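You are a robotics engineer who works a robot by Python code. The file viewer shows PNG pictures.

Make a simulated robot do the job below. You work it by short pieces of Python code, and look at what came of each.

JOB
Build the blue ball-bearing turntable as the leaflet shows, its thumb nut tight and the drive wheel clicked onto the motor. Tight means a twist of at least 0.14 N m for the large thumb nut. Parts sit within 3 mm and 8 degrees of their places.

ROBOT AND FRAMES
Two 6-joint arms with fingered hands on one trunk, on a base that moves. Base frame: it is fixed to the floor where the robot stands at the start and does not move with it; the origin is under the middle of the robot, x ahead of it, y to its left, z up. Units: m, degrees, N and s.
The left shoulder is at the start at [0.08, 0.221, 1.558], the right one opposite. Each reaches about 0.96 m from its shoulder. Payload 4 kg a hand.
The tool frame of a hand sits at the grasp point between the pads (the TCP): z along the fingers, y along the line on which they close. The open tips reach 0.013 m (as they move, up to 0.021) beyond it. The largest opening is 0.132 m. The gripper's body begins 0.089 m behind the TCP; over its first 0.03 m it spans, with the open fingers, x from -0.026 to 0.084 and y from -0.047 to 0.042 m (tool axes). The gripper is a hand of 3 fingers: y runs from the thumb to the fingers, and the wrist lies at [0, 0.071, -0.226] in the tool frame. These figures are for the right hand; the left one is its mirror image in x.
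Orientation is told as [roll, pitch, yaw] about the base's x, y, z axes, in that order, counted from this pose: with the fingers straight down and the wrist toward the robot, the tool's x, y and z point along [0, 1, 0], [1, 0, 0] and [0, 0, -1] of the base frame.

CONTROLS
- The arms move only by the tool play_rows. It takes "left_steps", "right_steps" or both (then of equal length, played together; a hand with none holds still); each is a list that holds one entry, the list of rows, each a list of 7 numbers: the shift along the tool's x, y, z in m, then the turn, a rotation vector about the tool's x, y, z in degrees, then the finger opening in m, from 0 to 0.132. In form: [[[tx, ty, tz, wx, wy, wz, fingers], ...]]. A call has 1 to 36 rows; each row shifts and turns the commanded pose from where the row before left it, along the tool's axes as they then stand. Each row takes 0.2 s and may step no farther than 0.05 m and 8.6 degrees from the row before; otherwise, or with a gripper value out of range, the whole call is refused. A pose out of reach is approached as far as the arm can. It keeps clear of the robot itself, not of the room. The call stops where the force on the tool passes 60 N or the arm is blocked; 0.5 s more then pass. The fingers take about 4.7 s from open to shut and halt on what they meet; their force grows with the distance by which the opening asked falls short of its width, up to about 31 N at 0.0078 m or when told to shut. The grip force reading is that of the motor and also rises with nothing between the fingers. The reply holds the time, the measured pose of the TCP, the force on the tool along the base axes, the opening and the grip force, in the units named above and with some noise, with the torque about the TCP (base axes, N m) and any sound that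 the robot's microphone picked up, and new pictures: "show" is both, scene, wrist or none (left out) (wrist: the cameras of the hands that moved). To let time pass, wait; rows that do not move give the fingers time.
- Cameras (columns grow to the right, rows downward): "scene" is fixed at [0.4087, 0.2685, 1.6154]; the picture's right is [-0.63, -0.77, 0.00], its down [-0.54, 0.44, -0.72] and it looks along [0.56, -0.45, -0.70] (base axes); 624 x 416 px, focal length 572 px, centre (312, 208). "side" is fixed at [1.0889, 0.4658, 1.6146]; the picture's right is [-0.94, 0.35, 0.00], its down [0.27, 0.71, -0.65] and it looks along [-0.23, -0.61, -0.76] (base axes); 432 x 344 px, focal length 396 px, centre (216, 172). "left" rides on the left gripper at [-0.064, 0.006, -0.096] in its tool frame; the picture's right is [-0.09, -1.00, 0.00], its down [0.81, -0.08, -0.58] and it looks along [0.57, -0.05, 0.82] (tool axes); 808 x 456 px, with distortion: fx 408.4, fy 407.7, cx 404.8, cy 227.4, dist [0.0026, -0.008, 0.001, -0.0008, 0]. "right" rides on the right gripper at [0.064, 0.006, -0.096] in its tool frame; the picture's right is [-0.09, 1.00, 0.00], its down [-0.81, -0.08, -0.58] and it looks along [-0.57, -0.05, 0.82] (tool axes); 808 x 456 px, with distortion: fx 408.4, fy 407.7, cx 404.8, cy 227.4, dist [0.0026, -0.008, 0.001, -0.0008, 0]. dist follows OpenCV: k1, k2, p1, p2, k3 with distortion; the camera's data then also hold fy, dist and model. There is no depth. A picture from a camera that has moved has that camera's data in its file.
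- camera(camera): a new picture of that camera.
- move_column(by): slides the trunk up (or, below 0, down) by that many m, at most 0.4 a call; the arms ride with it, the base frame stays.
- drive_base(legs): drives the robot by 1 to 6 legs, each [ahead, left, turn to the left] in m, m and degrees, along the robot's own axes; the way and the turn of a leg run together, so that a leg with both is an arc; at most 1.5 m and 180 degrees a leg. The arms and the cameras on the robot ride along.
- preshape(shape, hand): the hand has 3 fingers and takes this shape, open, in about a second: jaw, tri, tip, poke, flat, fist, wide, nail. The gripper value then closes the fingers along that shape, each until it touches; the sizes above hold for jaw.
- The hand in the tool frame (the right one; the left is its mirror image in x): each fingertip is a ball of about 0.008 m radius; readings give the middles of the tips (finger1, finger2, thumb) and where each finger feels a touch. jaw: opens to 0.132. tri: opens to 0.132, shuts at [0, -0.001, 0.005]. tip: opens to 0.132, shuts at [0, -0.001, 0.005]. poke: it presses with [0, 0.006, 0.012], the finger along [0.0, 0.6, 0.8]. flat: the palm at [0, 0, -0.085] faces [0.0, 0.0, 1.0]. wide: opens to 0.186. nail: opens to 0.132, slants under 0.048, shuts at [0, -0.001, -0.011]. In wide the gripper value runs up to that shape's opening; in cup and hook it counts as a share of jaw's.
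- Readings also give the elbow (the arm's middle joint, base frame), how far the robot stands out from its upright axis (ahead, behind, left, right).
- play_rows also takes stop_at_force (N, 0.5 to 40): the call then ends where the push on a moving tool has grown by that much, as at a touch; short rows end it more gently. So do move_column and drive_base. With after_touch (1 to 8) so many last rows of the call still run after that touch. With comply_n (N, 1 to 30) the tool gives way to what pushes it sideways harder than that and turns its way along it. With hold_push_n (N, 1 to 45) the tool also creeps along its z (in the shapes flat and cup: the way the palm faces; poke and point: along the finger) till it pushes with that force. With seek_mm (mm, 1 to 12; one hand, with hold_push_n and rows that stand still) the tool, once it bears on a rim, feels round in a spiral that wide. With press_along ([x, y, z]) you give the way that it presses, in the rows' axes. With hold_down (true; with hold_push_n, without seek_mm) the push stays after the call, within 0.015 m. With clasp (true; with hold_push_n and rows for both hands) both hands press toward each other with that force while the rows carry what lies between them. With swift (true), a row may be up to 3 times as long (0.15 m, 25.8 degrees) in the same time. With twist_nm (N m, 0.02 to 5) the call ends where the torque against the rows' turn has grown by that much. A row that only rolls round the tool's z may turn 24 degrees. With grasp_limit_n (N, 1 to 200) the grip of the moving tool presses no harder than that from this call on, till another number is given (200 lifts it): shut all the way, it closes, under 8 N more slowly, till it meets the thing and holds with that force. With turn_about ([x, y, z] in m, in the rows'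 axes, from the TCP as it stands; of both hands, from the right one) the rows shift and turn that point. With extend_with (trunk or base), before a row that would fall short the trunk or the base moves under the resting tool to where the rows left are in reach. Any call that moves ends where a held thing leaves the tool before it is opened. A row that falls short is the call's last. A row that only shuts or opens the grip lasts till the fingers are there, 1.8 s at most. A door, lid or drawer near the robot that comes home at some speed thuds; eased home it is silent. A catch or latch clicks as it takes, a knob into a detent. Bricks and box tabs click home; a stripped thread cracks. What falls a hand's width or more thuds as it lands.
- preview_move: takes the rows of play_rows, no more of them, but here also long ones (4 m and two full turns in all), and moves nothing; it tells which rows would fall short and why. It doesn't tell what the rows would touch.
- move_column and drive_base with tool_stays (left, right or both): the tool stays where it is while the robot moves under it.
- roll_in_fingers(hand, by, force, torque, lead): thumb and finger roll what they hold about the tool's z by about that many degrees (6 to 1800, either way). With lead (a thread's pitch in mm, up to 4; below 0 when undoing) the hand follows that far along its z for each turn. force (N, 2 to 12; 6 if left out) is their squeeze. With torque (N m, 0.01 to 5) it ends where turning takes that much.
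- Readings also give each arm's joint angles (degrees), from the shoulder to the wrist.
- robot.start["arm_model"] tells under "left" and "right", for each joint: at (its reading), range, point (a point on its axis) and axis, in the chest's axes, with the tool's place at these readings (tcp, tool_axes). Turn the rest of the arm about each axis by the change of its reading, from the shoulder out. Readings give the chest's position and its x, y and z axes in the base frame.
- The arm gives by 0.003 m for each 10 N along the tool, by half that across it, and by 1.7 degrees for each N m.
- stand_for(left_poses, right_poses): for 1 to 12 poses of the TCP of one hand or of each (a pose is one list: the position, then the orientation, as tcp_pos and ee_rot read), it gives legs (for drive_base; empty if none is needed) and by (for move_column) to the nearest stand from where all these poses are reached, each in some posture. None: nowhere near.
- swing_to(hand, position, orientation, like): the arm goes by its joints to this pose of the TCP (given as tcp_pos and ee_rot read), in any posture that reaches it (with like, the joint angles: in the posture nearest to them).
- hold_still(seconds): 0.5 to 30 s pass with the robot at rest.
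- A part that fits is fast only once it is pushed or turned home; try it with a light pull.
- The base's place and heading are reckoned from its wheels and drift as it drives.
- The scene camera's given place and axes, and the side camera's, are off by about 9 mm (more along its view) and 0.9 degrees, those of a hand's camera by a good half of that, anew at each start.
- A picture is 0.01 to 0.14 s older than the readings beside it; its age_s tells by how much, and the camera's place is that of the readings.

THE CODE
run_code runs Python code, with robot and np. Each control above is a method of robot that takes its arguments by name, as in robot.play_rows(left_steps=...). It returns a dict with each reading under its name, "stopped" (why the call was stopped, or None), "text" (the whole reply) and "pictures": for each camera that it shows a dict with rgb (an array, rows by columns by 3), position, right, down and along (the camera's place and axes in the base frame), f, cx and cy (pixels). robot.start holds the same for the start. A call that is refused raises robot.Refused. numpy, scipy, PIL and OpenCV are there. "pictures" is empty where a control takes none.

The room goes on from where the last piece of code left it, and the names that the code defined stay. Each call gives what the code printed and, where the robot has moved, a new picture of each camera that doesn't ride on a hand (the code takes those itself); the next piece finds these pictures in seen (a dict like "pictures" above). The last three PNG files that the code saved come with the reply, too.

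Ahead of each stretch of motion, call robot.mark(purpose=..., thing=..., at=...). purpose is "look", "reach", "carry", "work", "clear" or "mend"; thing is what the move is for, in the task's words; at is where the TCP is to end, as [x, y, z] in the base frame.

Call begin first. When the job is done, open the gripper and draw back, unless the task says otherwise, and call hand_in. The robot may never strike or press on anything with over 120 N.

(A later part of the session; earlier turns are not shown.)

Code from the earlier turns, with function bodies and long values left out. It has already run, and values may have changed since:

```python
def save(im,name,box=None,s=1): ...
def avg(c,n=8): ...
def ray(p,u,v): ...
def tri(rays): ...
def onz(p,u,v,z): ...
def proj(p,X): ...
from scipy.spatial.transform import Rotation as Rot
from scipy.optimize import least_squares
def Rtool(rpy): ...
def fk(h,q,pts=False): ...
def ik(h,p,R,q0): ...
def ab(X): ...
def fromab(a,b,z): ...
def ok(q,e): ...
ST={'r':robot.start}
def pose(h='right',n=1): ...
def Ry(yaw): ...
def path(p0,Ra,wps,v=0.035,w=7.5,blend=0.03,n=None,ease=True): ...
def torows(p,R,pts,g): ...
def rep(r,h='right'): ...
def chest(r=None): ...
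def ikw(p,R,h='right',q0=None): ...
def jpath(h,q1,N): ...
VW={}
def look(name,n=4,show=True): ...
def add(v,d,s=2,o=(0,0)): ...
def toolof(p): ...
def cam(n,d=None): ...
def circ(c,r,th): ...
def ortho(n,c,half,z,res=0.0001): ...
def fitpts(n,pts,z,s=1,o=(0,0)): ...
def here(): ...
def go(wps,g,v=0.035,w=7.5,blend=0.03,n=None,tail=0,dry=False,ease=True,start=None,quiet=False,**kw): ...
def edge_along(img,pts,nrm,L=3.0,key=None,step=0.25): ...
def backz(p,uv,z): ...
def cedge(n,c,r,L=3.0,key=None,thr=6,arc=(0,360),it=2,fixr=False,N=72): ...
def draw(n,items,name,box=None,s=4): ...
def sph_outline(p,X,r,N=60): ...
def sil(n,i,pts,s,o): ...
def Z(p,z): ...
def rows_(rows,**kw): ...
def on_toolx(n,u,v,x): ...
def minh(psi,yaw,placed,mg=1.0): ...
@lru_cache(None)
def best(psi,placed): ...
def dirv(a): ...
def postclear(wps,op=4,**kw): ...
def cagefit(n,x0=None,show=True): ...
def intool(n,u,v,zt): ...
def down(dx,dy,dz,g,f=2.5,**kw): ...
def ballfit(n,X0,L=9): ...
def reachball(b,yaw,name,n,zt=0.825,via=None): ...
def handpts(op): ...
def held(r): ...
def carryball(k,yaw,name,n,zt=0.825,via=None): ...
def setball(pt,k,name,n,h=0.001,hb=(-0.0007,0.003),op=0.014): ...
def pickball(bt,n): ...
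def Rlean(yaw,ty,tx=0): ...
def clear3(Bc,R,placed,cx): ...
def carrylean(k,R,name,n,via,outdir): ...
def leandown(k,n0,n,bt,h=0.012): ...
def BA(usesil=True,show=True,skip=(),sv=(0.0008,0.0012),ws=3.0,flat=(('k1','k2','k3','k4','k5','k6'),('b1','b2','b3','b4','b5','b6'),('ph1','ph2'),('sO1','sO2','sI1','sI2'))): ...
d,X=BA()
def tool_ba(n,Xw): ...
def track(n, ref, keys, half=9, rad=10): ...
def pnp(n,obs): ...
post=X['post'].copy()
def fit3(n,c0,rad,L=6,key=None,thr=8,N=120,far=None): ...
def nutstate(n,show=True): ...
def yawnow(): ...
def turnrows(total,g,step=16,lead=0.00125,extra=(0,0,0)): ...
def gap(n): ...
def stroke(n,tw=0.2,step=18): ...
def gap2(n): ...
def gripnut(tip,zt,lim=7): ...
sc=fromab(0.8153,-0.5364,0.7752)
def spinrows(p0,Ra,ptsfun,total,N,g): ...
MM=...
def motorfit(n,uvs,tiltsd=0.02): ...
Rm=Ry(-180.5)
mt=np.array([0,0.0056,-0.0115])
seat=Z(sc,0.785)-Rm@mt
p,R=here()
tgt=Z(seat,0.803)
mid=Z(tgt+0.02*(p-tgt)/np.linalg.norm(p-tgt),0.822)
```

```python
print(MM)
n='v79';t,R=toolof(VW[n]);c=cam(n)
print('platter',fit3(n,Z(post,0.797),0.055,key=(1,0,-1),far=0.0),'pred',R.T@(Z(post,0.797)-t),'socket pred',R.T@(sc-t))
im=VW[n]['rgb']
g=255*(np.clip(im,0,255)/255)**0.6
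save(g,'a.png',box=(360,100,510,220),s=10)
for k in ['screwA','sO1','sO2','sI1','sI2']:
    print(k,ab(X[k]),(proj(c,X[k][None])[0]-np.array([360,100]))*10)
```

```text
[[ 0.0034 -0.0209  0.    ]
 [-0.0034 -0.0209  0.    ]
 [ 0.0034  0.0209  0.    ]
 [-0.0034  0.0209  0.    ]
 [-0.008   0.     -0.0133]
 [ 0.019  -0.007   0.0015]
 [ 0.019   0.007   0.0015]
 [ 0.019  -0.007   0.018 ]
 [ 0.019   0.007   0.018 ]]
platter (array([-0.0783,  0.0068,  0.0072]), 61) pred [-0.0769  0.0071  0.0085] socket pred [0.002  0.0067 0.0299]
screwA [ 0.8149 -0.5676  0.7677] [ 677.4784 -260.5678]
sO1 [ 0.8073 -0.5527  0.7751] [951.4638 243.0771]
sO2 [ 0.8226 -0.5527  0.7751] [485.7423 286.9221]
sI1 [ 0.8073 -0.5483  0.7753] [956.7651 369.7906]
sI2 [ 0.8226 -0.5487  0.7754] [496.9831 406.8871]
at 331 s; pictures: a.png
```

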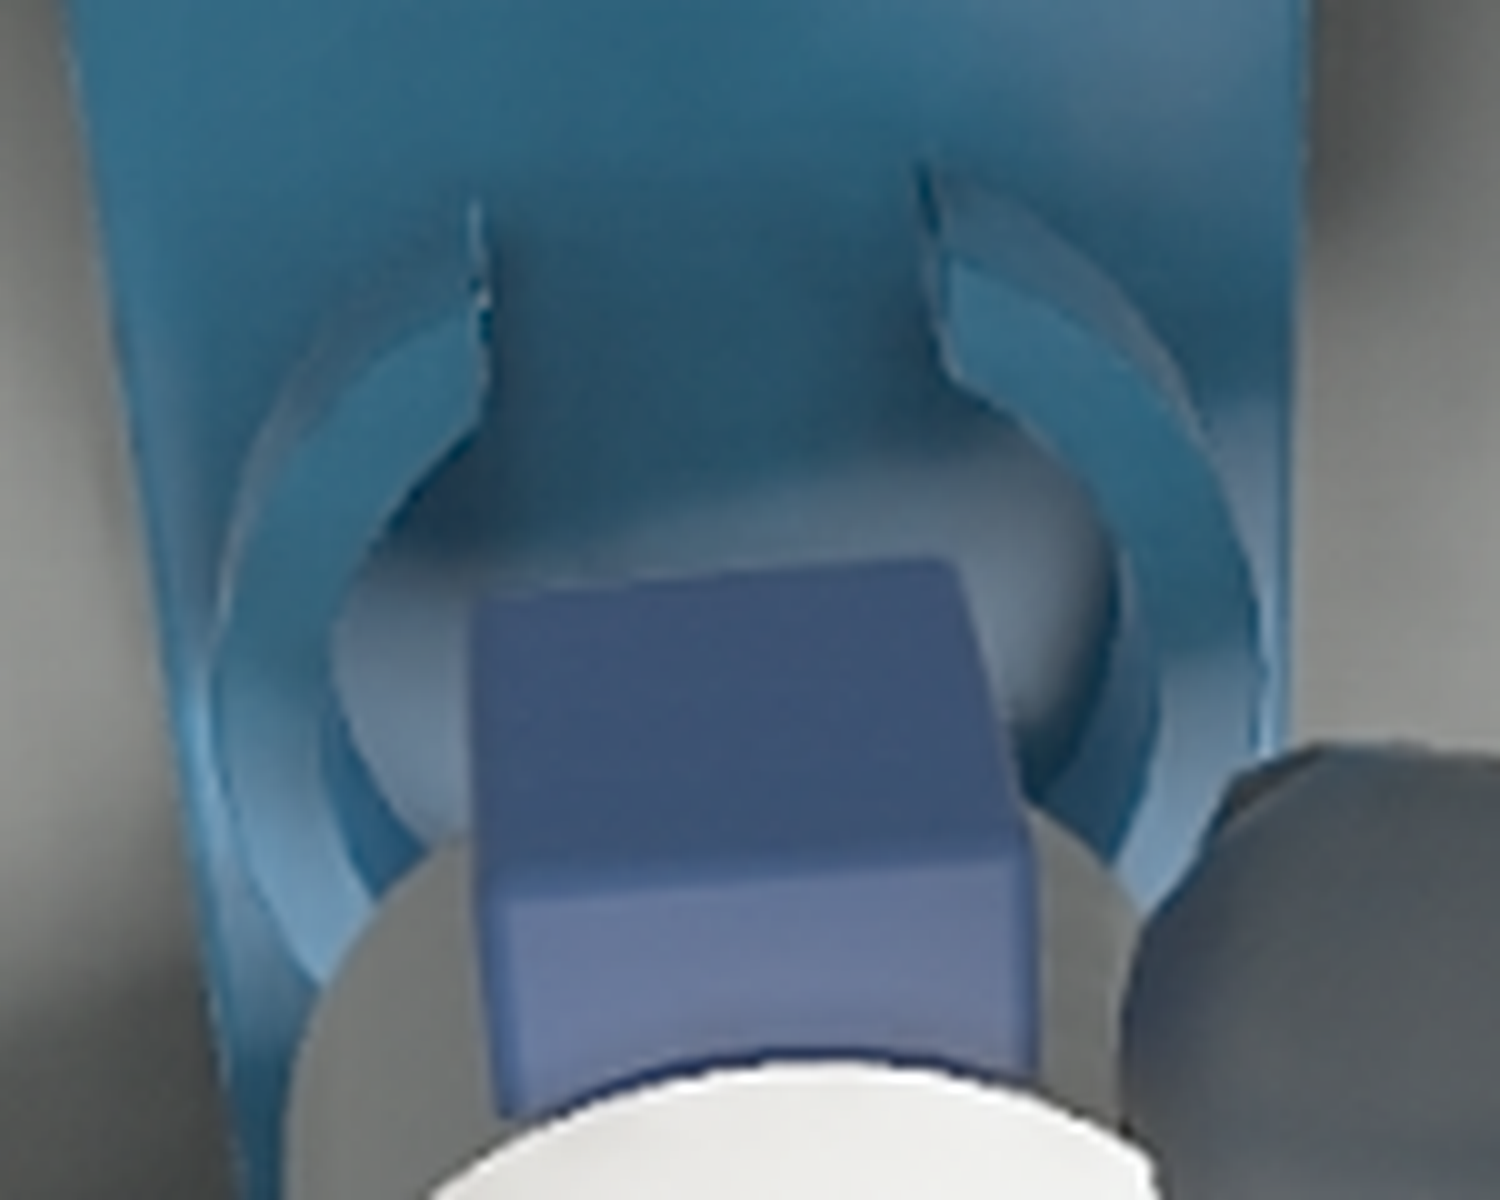

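```python
inner=[(478,415),(390,510),(337,620),(322,740),(340,830),(372,895),(957,378),(1040,430),(1120,540),(1160,680),(1148,790),(1115,860)]
for z in (0.7752,0.7765):
    x,e=fitpts(n,inner,z,s=10,o=(360,100));print(z,R.T@(np.r_[x[:2],z]-t),x[2],e)
r=down(0.0016,0.0011,0.017,0.0,f=2.0)
look('v80')
n='v80';im=VW[n]['rgb'];save(255*(np.clip(im,0,255)/255)**0.6,'a.png',box=(360,120,510,240),s=10)
```

```text
0.7752 [0.0013 0.0067 0.0299] 0.014736889723202234 0.0001832445772296746
0.7765 [0.002  0.0066 0.0286] 0.014587610737435728 0.0001813883806607297
t 332.3 stop None | pos [0.953, -0.2318, 0.7865] rot [-0.3, 0.0, -161.1] F [-0.3, 0.0, 0.0] T [-0.01, -0.02, -0.01] w 0.0279 gf 3.9
   tips [[0.0122, 0.0221, -0.0105], [-0.0124, 0.0214, -0.0103], [0.0002, -0.0238, -0.0118]] q [25.3, -14.0, 0.0, 105.1, 19.0, -55.2, 150.1] chest 1.4179
    {'right_touch': [[0.0088, 0.0168, -0.0099], [-0.0082, 0.017, -0.0106], [0.0003, -0.0154, -0.0111]], "right joints allow a turn about the tool's z of": [10.0, -100.0]}
   at [ 0.954  -0.2301  0.7878]
at 332 s; pictures: scene, side, v80.png, a.png
```

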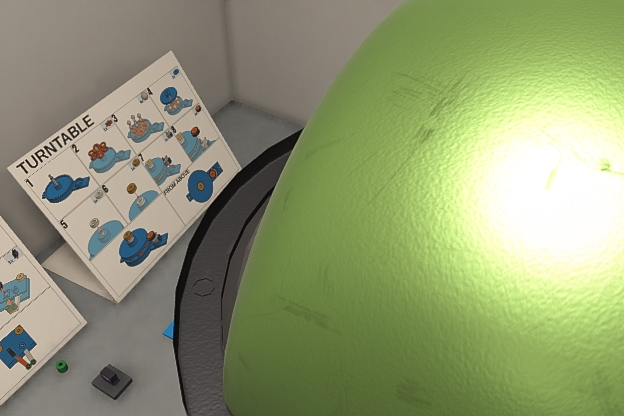

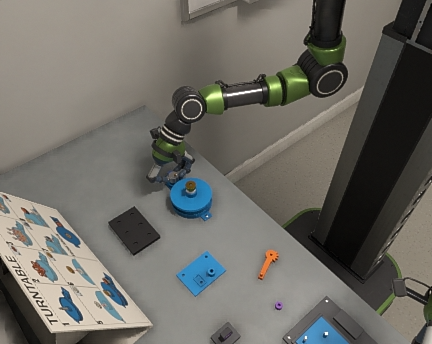

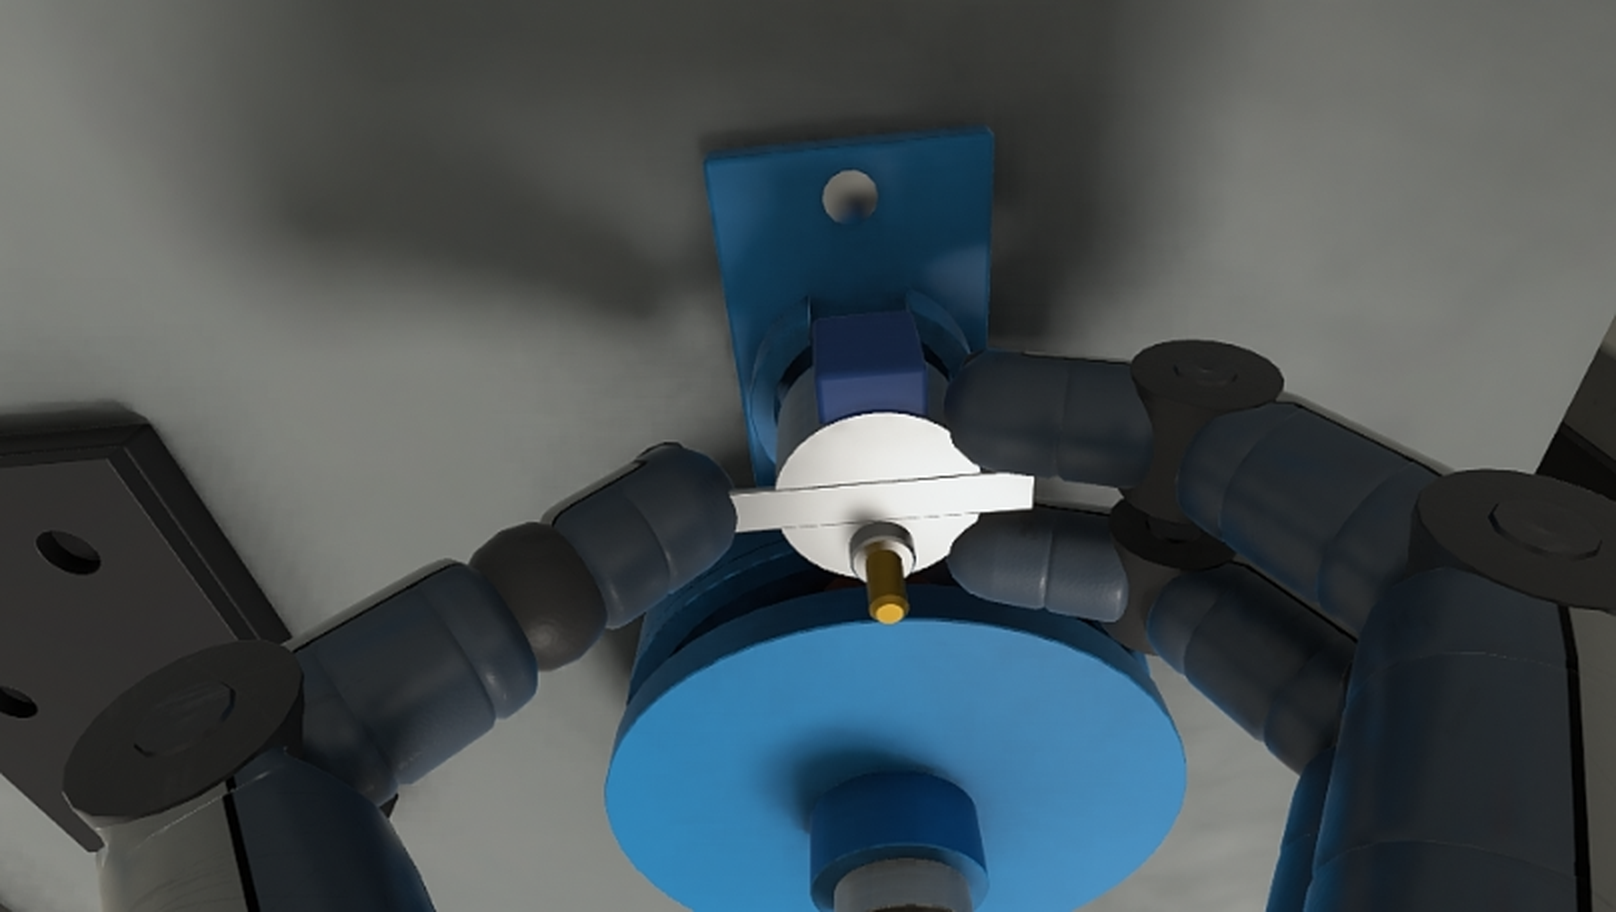

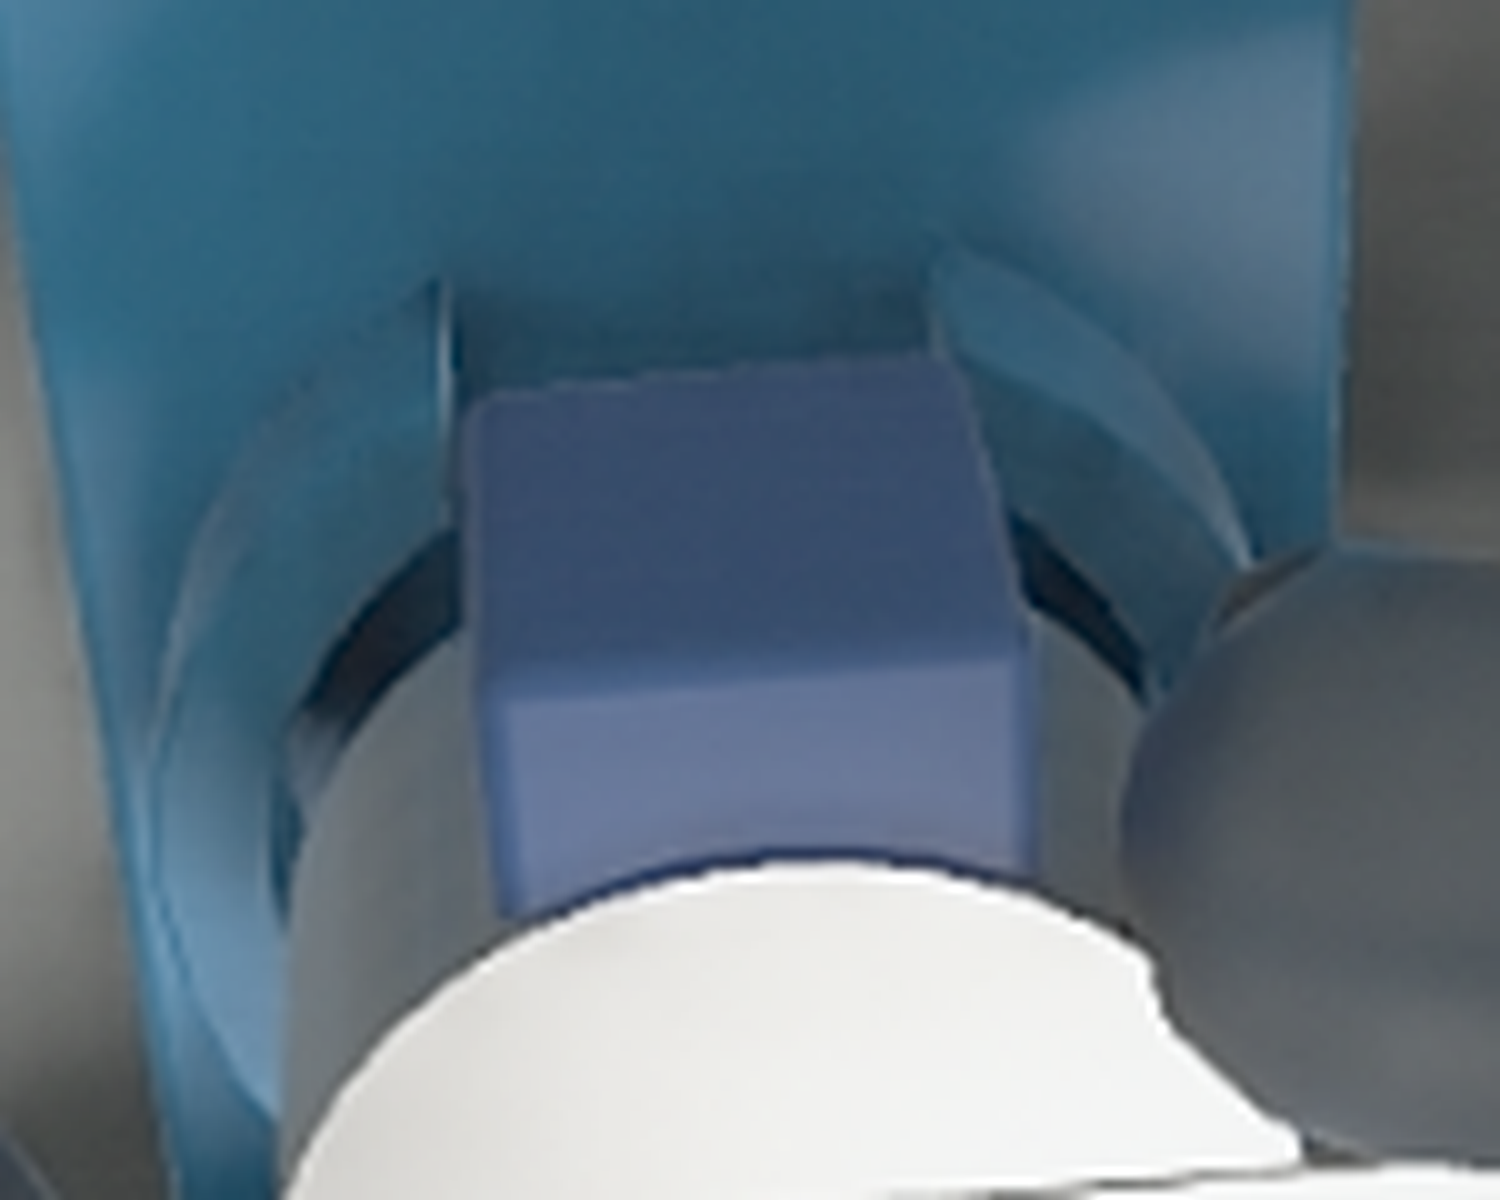

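```python
n='v80';t,R=toolof(VW[n]);c=cam(n)
print('platter',fit3(n,Z(post,0.797),0.055,key=(1,0,-1),far=0.0),'pred',R.T@(Z(post,0.797)-t),'socket pred',R.T@(sc-t))
def cfit(n,pts,zt,rad,s,o):
    P=np.array([intool(n,o[0]+u/s,o[1]+v/s,zt)[:2] for u,v in pts])
    f=least_squares(lambda x:np.linalg.norm(P-x,axis=1)-rad,np.array([0,0.005]))
    g=least_squares(lambda x:np.linalg.norm(P-x[:2],axis=1)-x[2],np.r_[f.x,rad])
    return np.round(1000*f.x,2),round(1000*np.abs(f.fun).max(),2),np.round(1000*g.x,2)
inner=[(450,528),(395,572),(335,645),(290,735),(268,850),(280,915),(1012,508),(1065,550),(1120,625),(1150,685)]
bot=[(458,628),(400,672),(345,745),(305,830),(288,930),(1040,615),(1090,648),(1140,705)]
for zt in (0.0105,0.0115,0.0126): print('socket',zt,cfit(n,inner,zt,0.0146,10,(360,120)))
for zt in (0.0065,0.0075): print('motor',zt,cfit(n,bot,zt,0.014,10,(360,120)))
top=[(290,1190),(370,1055),(500,945),(660,880),(820,858),(960,872),(1080,915),(1150,965)]
for zt in (-0.0125,-0.0115): print('motor top',zt,cfit(n,top,zt,0.014,10,(360,120)))
```

```text
platter (array([-0.0808,  0.0053, -0.0098]), 40) pred [-0.0805  0.0058 -0.0088] socket pred [-0.0017  0.0054  0.0126]
socket 0.0105 (array([-0.35,  5.05]), np.float64(0.39), array([ 0.18,  4.96, 14.25]))
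socket 0.0115 (array([-0.78,  5.04]), np.float64(0.3), array([-0.45,  4.99, 14.38]))
socket 0.0126 (array([-1.25,  5.04]), np.float64(0.2), array([-1.13,  5.02, 14.52]))
motor 0.0065 (array([-0.6 ,  5.29]), np.float64(0.1), array([-0.68,  5.3 , 14.05]))
motor 0.0075 (array([-1.06,  5.29]), np.float64(0.12), array([-1.34,  5.33, 14.19]))
motor top -0.0125 (array([0.04, 5.48]), np.float64(0.2), array([ 0.34,  5.42, 13.75]))
motor top -0.0115 (array([-0.56,  5.49]), np.float64(0.15), array([-0.45,  5.46, 13.91]))
at 332 s; pictures: none, as the robot has not moved
```

```python
r=rows_([[-0.0003,-0.0001,0.002,0,0,0,0],[-0.0002,-0.0001,0.002,0,0,0,0]]+[[0,0,0.0015,0,0,0,0]]*7,stop_at_force=1.5)
look('v81')
```

```text
t 334.5 stop None | pos [0.955, -0.2333, 0.773] rot [-0.3, 0.0, -161.1] F [-0.9, 0.5, 0.1] T [0.01, 0.0, -0.01] w 0.0279 gf 4.0
   tips [[0.0122, 0.0221, -0.0105], [-0.0124, 0.0214, -0.0103], [0.0002, -0.0238, -0.0118]] q [25.3, -13.6, 0.0, 102.4, 19.5, -53.0, 149.2] chest 1.4179
    {'right_touch': [[0.0086, 0.0173, -0.0085], [-0.0079, 0.0171, -0.0102], [-0.0003, -0.0159, -0.0122]], "right joints allow a turn about the tool's z of": [10.0, -100.0]}
   at [ 0.9534 -0.2295  0.7731]
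at 334 s; pictures: scene, side, v81.png
```

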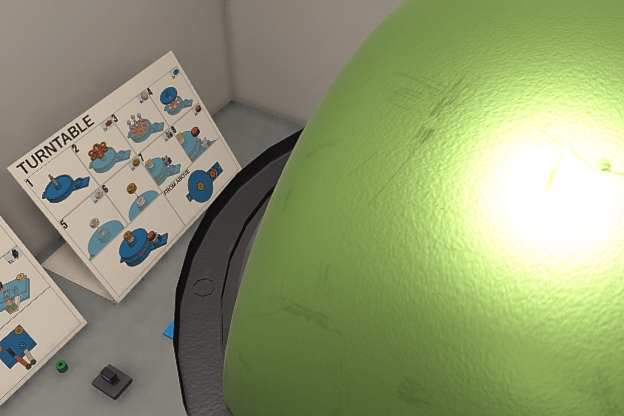

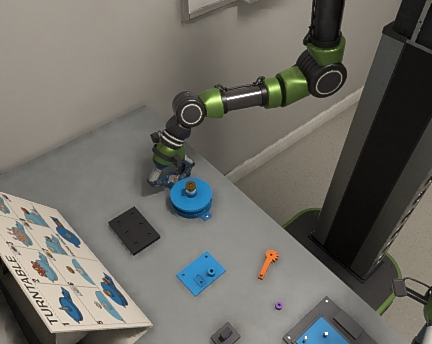

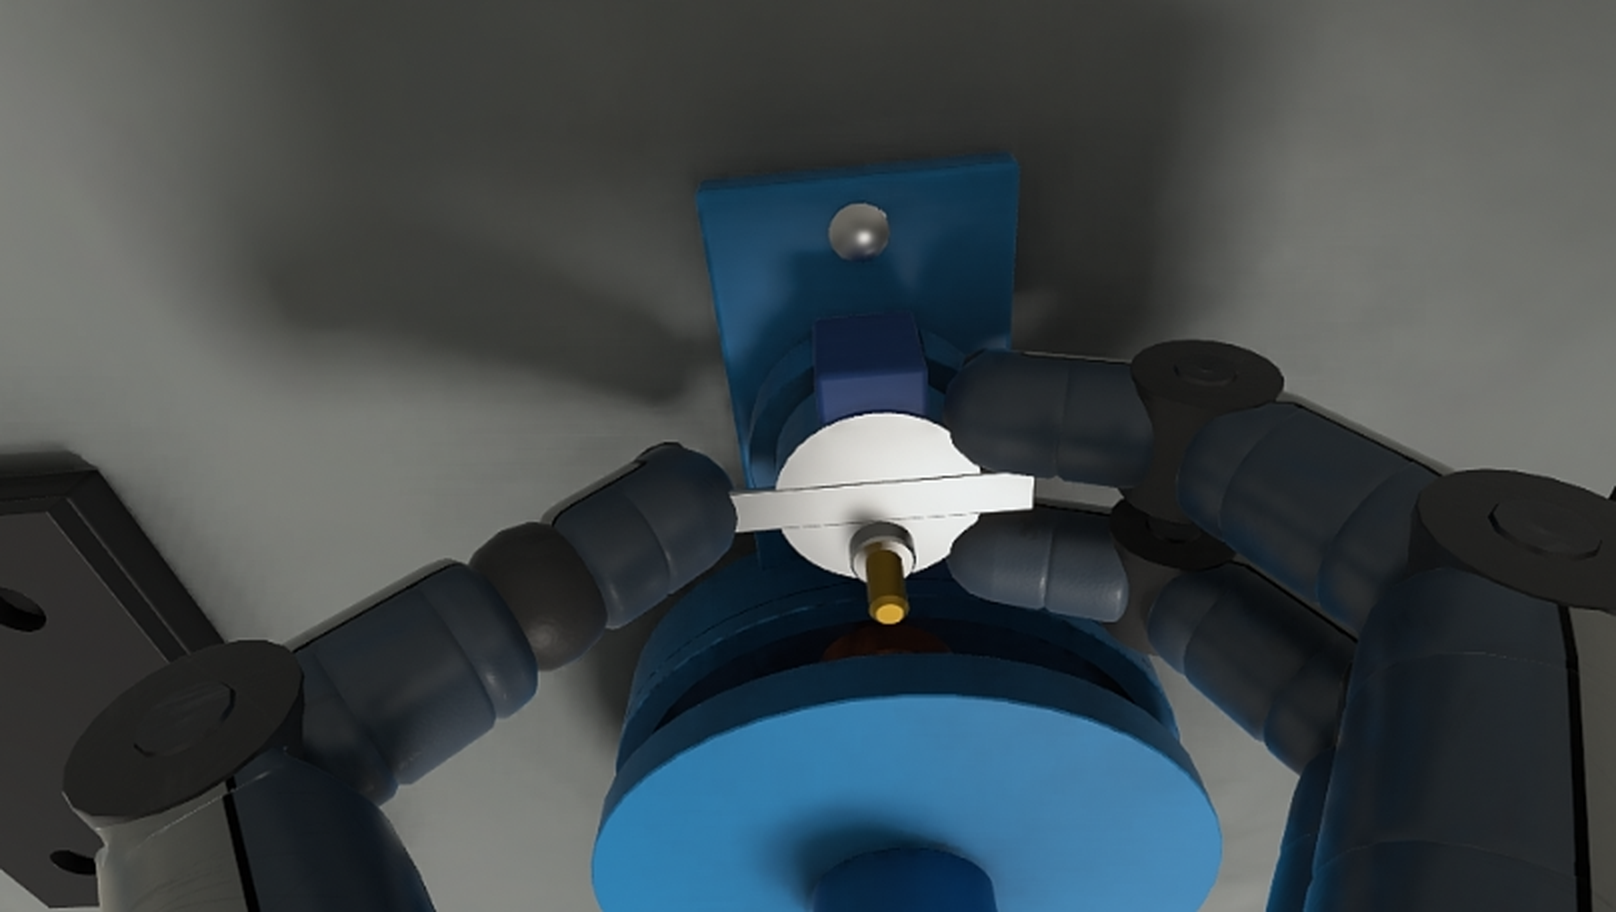

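```python
r=rows_([[0,0,0.0006,0,0,0,0]]*7,stop_at_force=1.5)
look('v82')
n='v82';im=VW[n]['rgb'];save(255*(np.clip(im,0,255)/255)**0.5,'a.png',box=(330,130,530,290),s=7)
```

```text
t 335.6 stop stopped in row 3 (right hand): the force on the tool changed by as much as was asked; the commanded pose now lies on the row's line, as far along as the tool got | pos [0.955, -0.2332, 0.7729] rot [-0.3, 0.0, -161.1] F [-0.5, 0.6, -0.1] T [0.02, 0.0, 0.0] w 0.0279 gf 4.2
   tips [[0.0122, 0.0223, -0.0118], [-0.0123, 0.0226, -0.0106], [0.0002, -0.0238, -0.0118]] q [25.2, -13.6, 0.0, 102.4, 19.5, -53.0, 149.2] chest 1.4178
    {'right_touch': [[0.0082, 0.017, -0.0112], [-0.0085, 0.0175, -0.0093], [-0.0001, -0.0152, -0.0118]], "right joints allow a turn about the tool's z of": [10.0, -100.0], 'stopped in row 3 (right hand)': "the force on the tool changed by as much as was asked; the commanded pose now lies on the row's line, as far along as the tool got"}
   at [ 0.9534 -0.2294  0.773 ]
at 336 s; pictures: scene, side, v82.png, a.png
```

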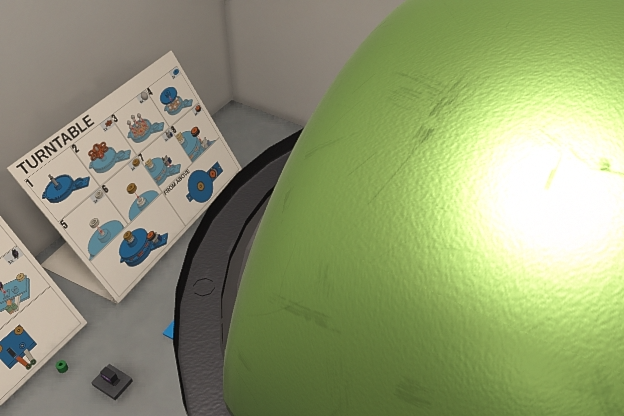

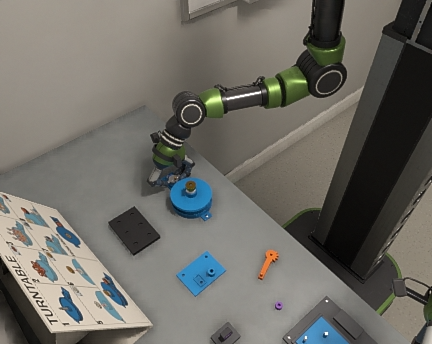

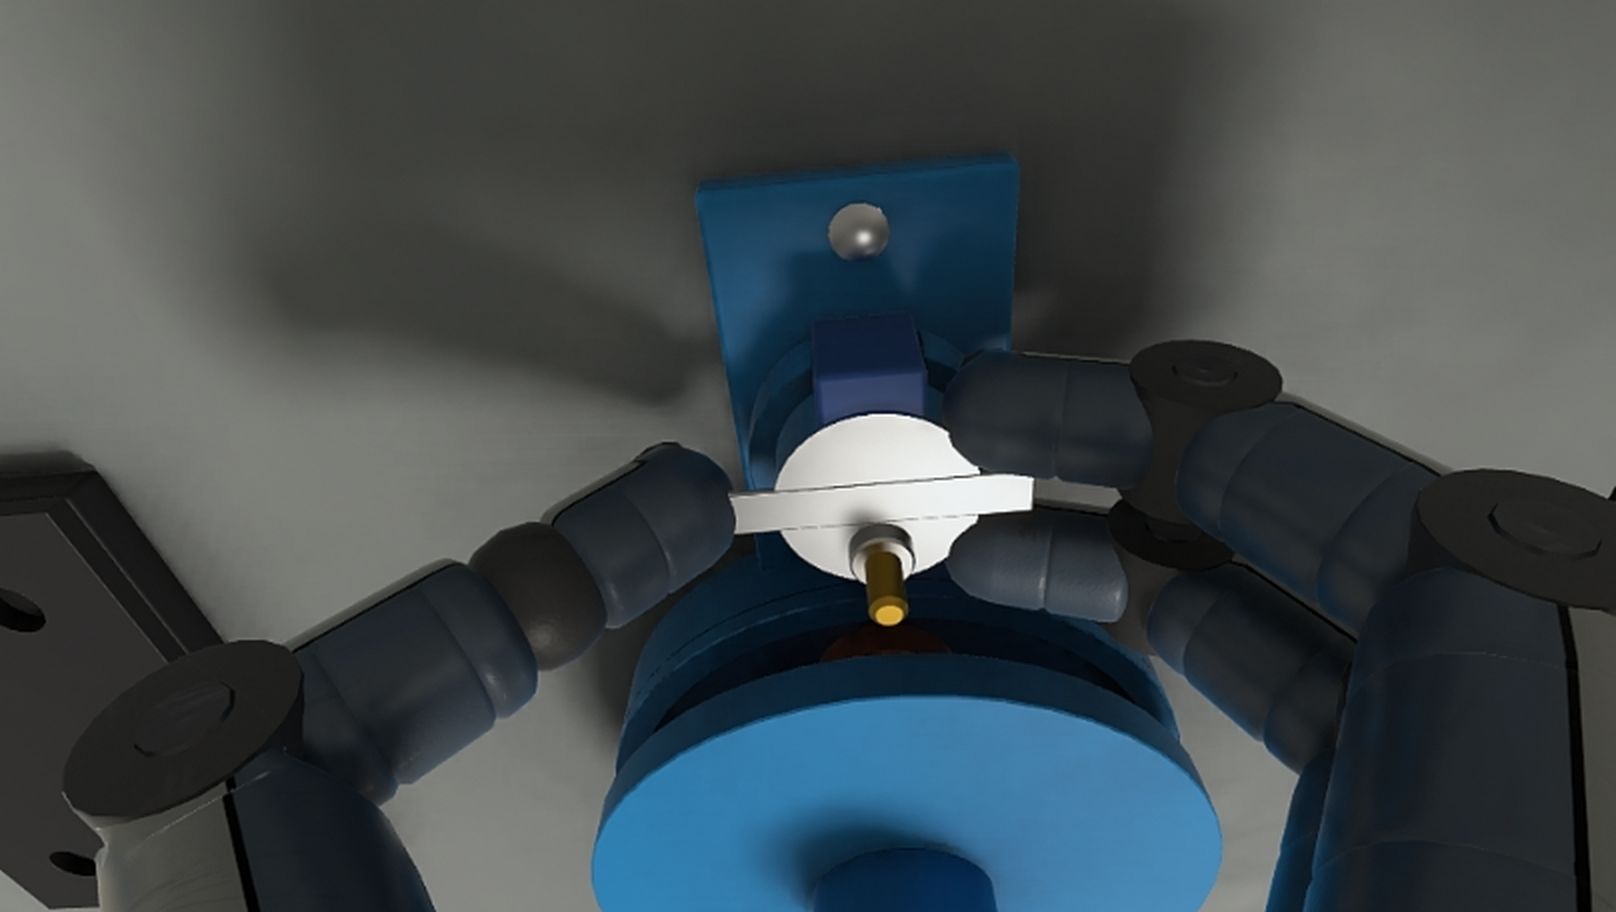

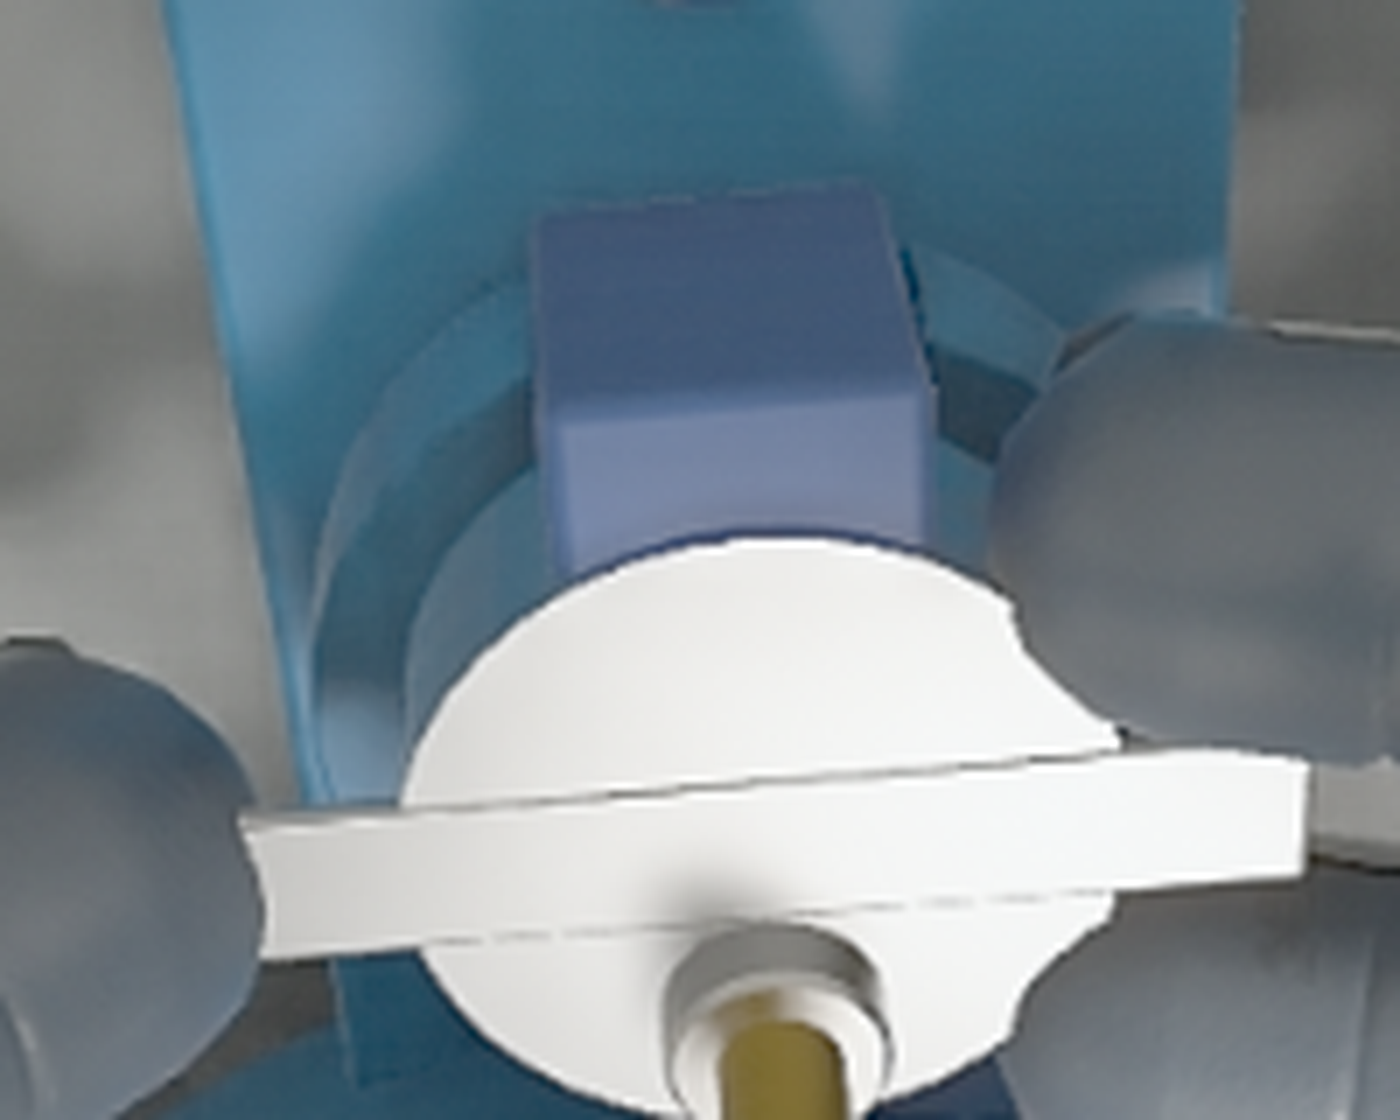

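```python
n='v82';t,R=toolof(VW[n])
pl=fit3(n,Z(post,0.797),0.055,key=(1,0,-1),far=0.0);print('platter',pl,'pred',R.T@(Z(post,0.797)-t))
mf=motorfit('v82',[(729,496),(736,534),(1034,476),(1033,510),(888,616),(818,374),(926,371),(811,321),(912,312)],0.01)
shaft_w=t+R@(mf[:3]+Rot.from_rotvec(mf[3:]).apply(MM[4]));print('shaft tip',shaft_w,ab(shaft_w))
wc=np.array([0.934,-0.397,0.773])
Rw=Ry(-165)
wt=Z(wc,0.785)-Rw@np.array([0,0.0017,0])
p,R=here()
go([(Z(p,0.815),R),(Z(wt,0.815),Rw),(wt,Rw),(Z(wt,0.758),Rw)],0.046,dry=True)
print(ikw(Z(wt,0.759),Rw,q0=[25.2,-13.6,0,102.4,19.5,-53,149.2]) if 0 else '')
```

```text
platter (array([-0.0807,  0.0058, -0.0244]), 18) pred [-0.0798  0.0056 -0.0235]
motor top in tool [-0.0013  0.0057 -0.0112] deg [-0.06 -0.27 -0.45] res [-2.3 -0.9 -2.  -0.7  0.8 -2.9 -0.2 -0.   1.  -0.7 -1.1  3.2  0.9 -0.1
  2.   1.   0.9  1.1]
shaft tip [ 0.9451 -0.2227  0.7976] [ 0.8147 -0.5282  0.7976]
10 rows; every row is in reach
right fingertips at the last pose, as now bent (base frame): [[0.925, -0.419, 0.767], [0.911, -0.4, 0.767], [0.955, -0.384, 0.768]]

at 336 s; pictures: scene, side
```

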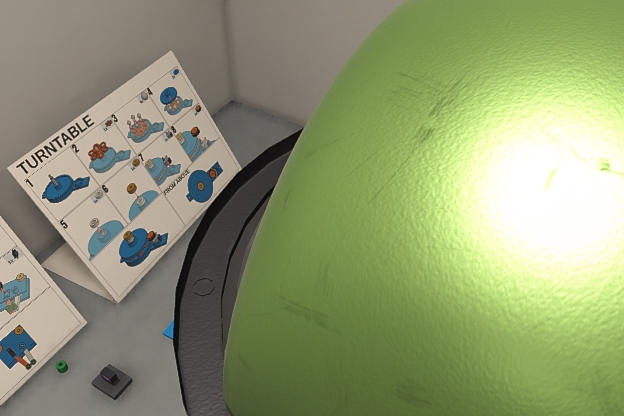

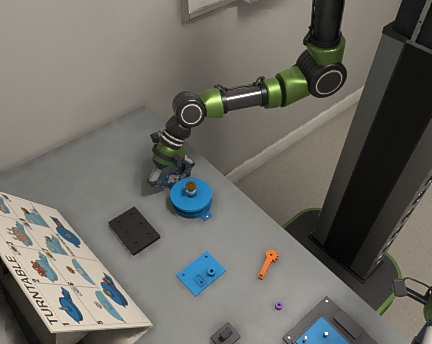

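```python
print(ikw(Z(wt,0.759),Rw)); print({k:v for k,v in ST['r'].items() if 'elbow' in k}, ab(np.array(ST['r']['right_elbow'])) if 'right_elbow' in ST['r'] else '')
p,R=here()
robot.mark(purpose='clear',thing='motor',at=[float(x) for x in Z(p,0.810)])
r=rows_([[0,0,0,0,0,0,0.046]]+[[0,0,-d,0,0,0,0.046] for d in (0.003,0.007,0.010,0.010,0.007)])
look('v83')
```

```text
(array([ 56.3985,  -4.9282,   0.    ,  92.0651,  38.7023, -75.7421,
       103.0016]), np.float64(1.0312723192093093e-06))
{'left_elbow': [0.3935, 0.1426, 1.0462], 'right_elbow': [0.5479, -0.2272, 1.0461]} [ 0.4392 -0.3986  1.0461]
t 338.7 stop None | pos [0.953, -0.2316, 0.8089] rot [-0.3, 0.0, -161.1] F [-0.8, 0.0, 0.3] T [0.05, -0.02, 0.0] w 0.0458 gf 0.0
   tips [[0.012, 0.0316, -0.0115], [-0.012, 0.0315, -0.0112], [0.0001, -0.0323, -0.0124]] q [25.2, -14.2, 0.0, 108.8, 18.2, -58.5, 151.5] chest 1.4179
    {"right joints allow a turn about the tool's z of": [10.0, -90.0]}
   at [ 0.9541 -0.2295  0.8091]
at 339 s; pictures: scene, side, v83.png
```

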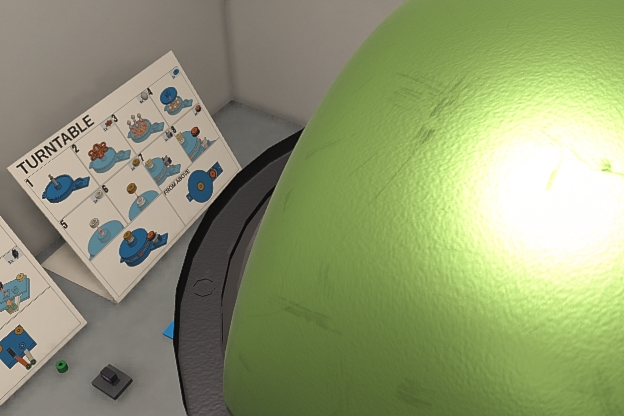

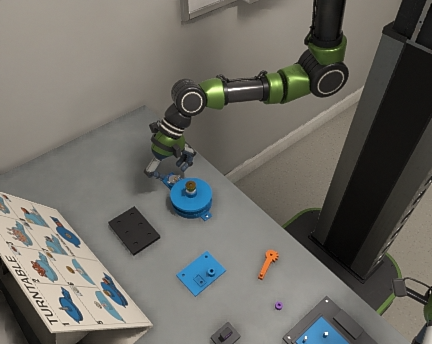

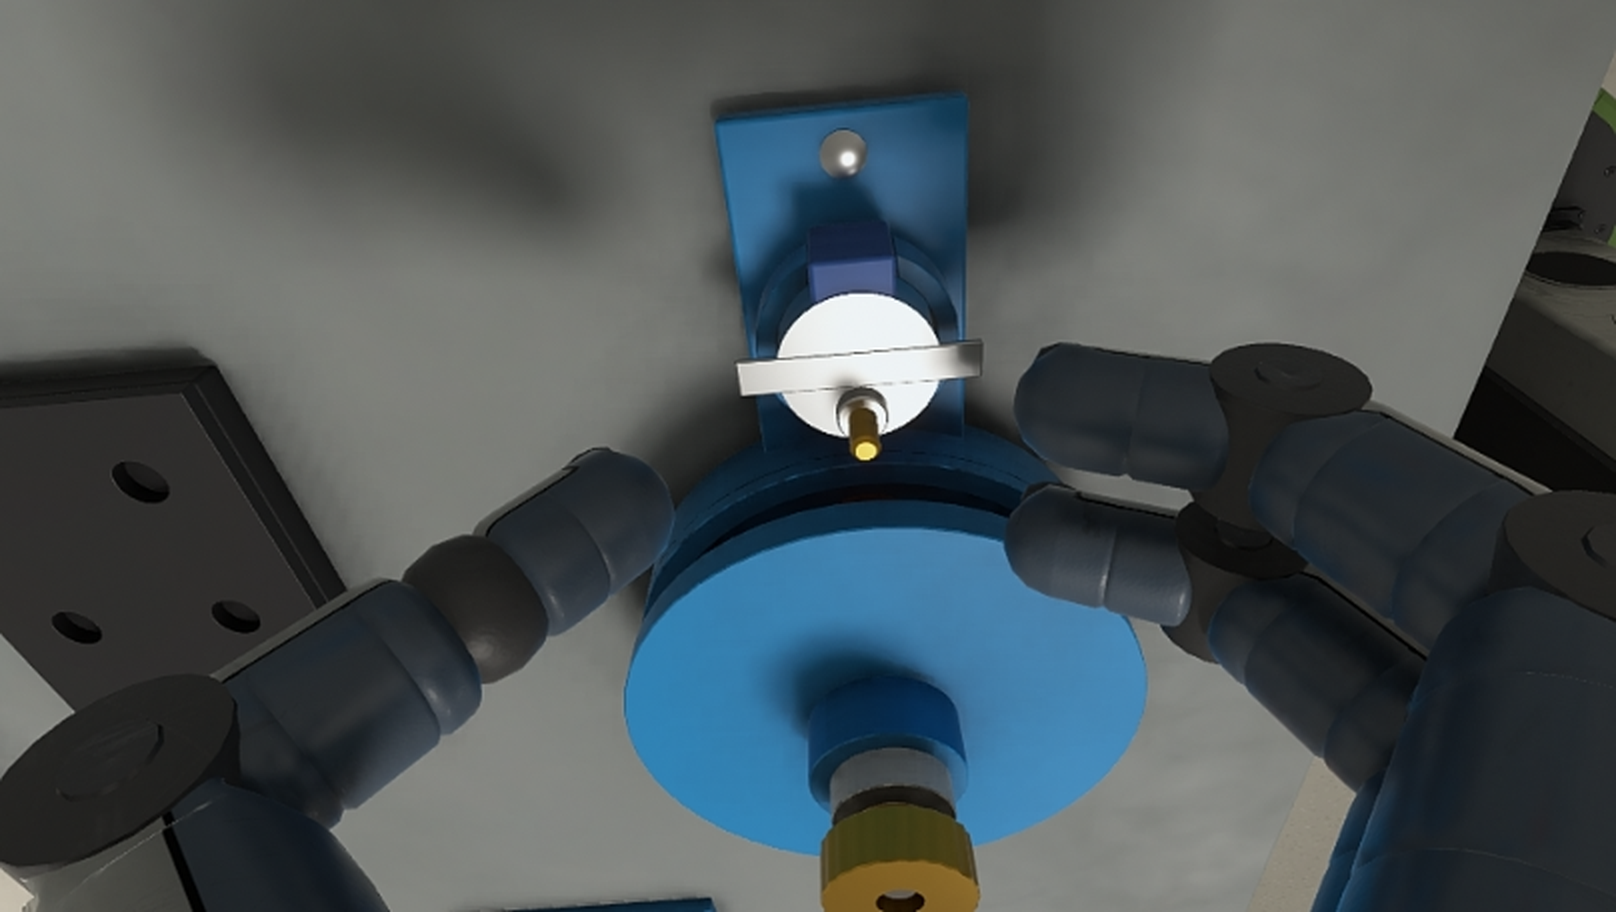

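```python
n='v83';t,R=toolof(VW[n])
pl=fit3(n,Z(post,0.797),0.055,key=(1,0,-1),far=0.0);print('platter',pl,'pred',R.T@(Z(post,0.797)-t))
mf=motorfit(n,[(737,363),(742,395),(983,342),(981,375),(866,450),(810,264),(895,258),(807,227),(888,221)],0.01)
st=mf[:3]+Rot.from_rotvec(mf[3:]).apply(MM[4]);shaft_w=t+R@st;print('shaft tip',shaft_w,ab(shaft_w),'rel platter',st-pl[0])
robot.mark(purpose='reach',thing='drive wheel',at=[float(x) for x in Z(wt,0.7595)])
p,R=here()
r=go([(Z(p+0.8*(wt-p),0.808),Rw),(Z(wt,0.787),Rw)],0.046,v=0.03)
look('v84')
```

```text
platter (array([-0.08  ,  0.0051,  0.0115]), 61) pred [-0.0799  0.0061  0.0124]
motor top in tool [-0.0004  0.0048  0.0248] deg [ 0.08  0.58 -0.21] res [-0.3 -0.8 -0.   0.1 -0.4 -0.6  0.   0.3  0.4  0.4 -0.6  0.4  0.5 -0.5
  0.7  0.6 -0.3  0. ]
shaft tip [ 0.9467 -0.223   0.7976] [ 0.8161 -0.5291  0.7976] rel platter [ 0.0714 -0.0002  0.0001]
t 340.8 stop None | pos [0.9339, -0.3983, 0.7858] rot [-0.3, 0.1, -145.1] F [0.3, -0.8, 0.2] T [0.02, 0.01, -0.04] w 0.0459 gf 0.1
   tips [[0.012, 0.0316, -0.0115], [-0.012, 0.0315, -0.0112], [0.0001, -0.0323, -0.0124]] q [57.1, -4.8, 0.0, 96.4, 38.5, -79.9, 105.2] chest 1.4179
    {"right joints allow a turn about the tool's z of": [50.0, -60.0]}
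   rows 8 at [ 0.9356 -0.3972  0.7851] err mm [ 0.2 -1.1 -1.9] deg [0.24 0.05 0.18]
at 341 s; pictures: scene, side, v84.png
```

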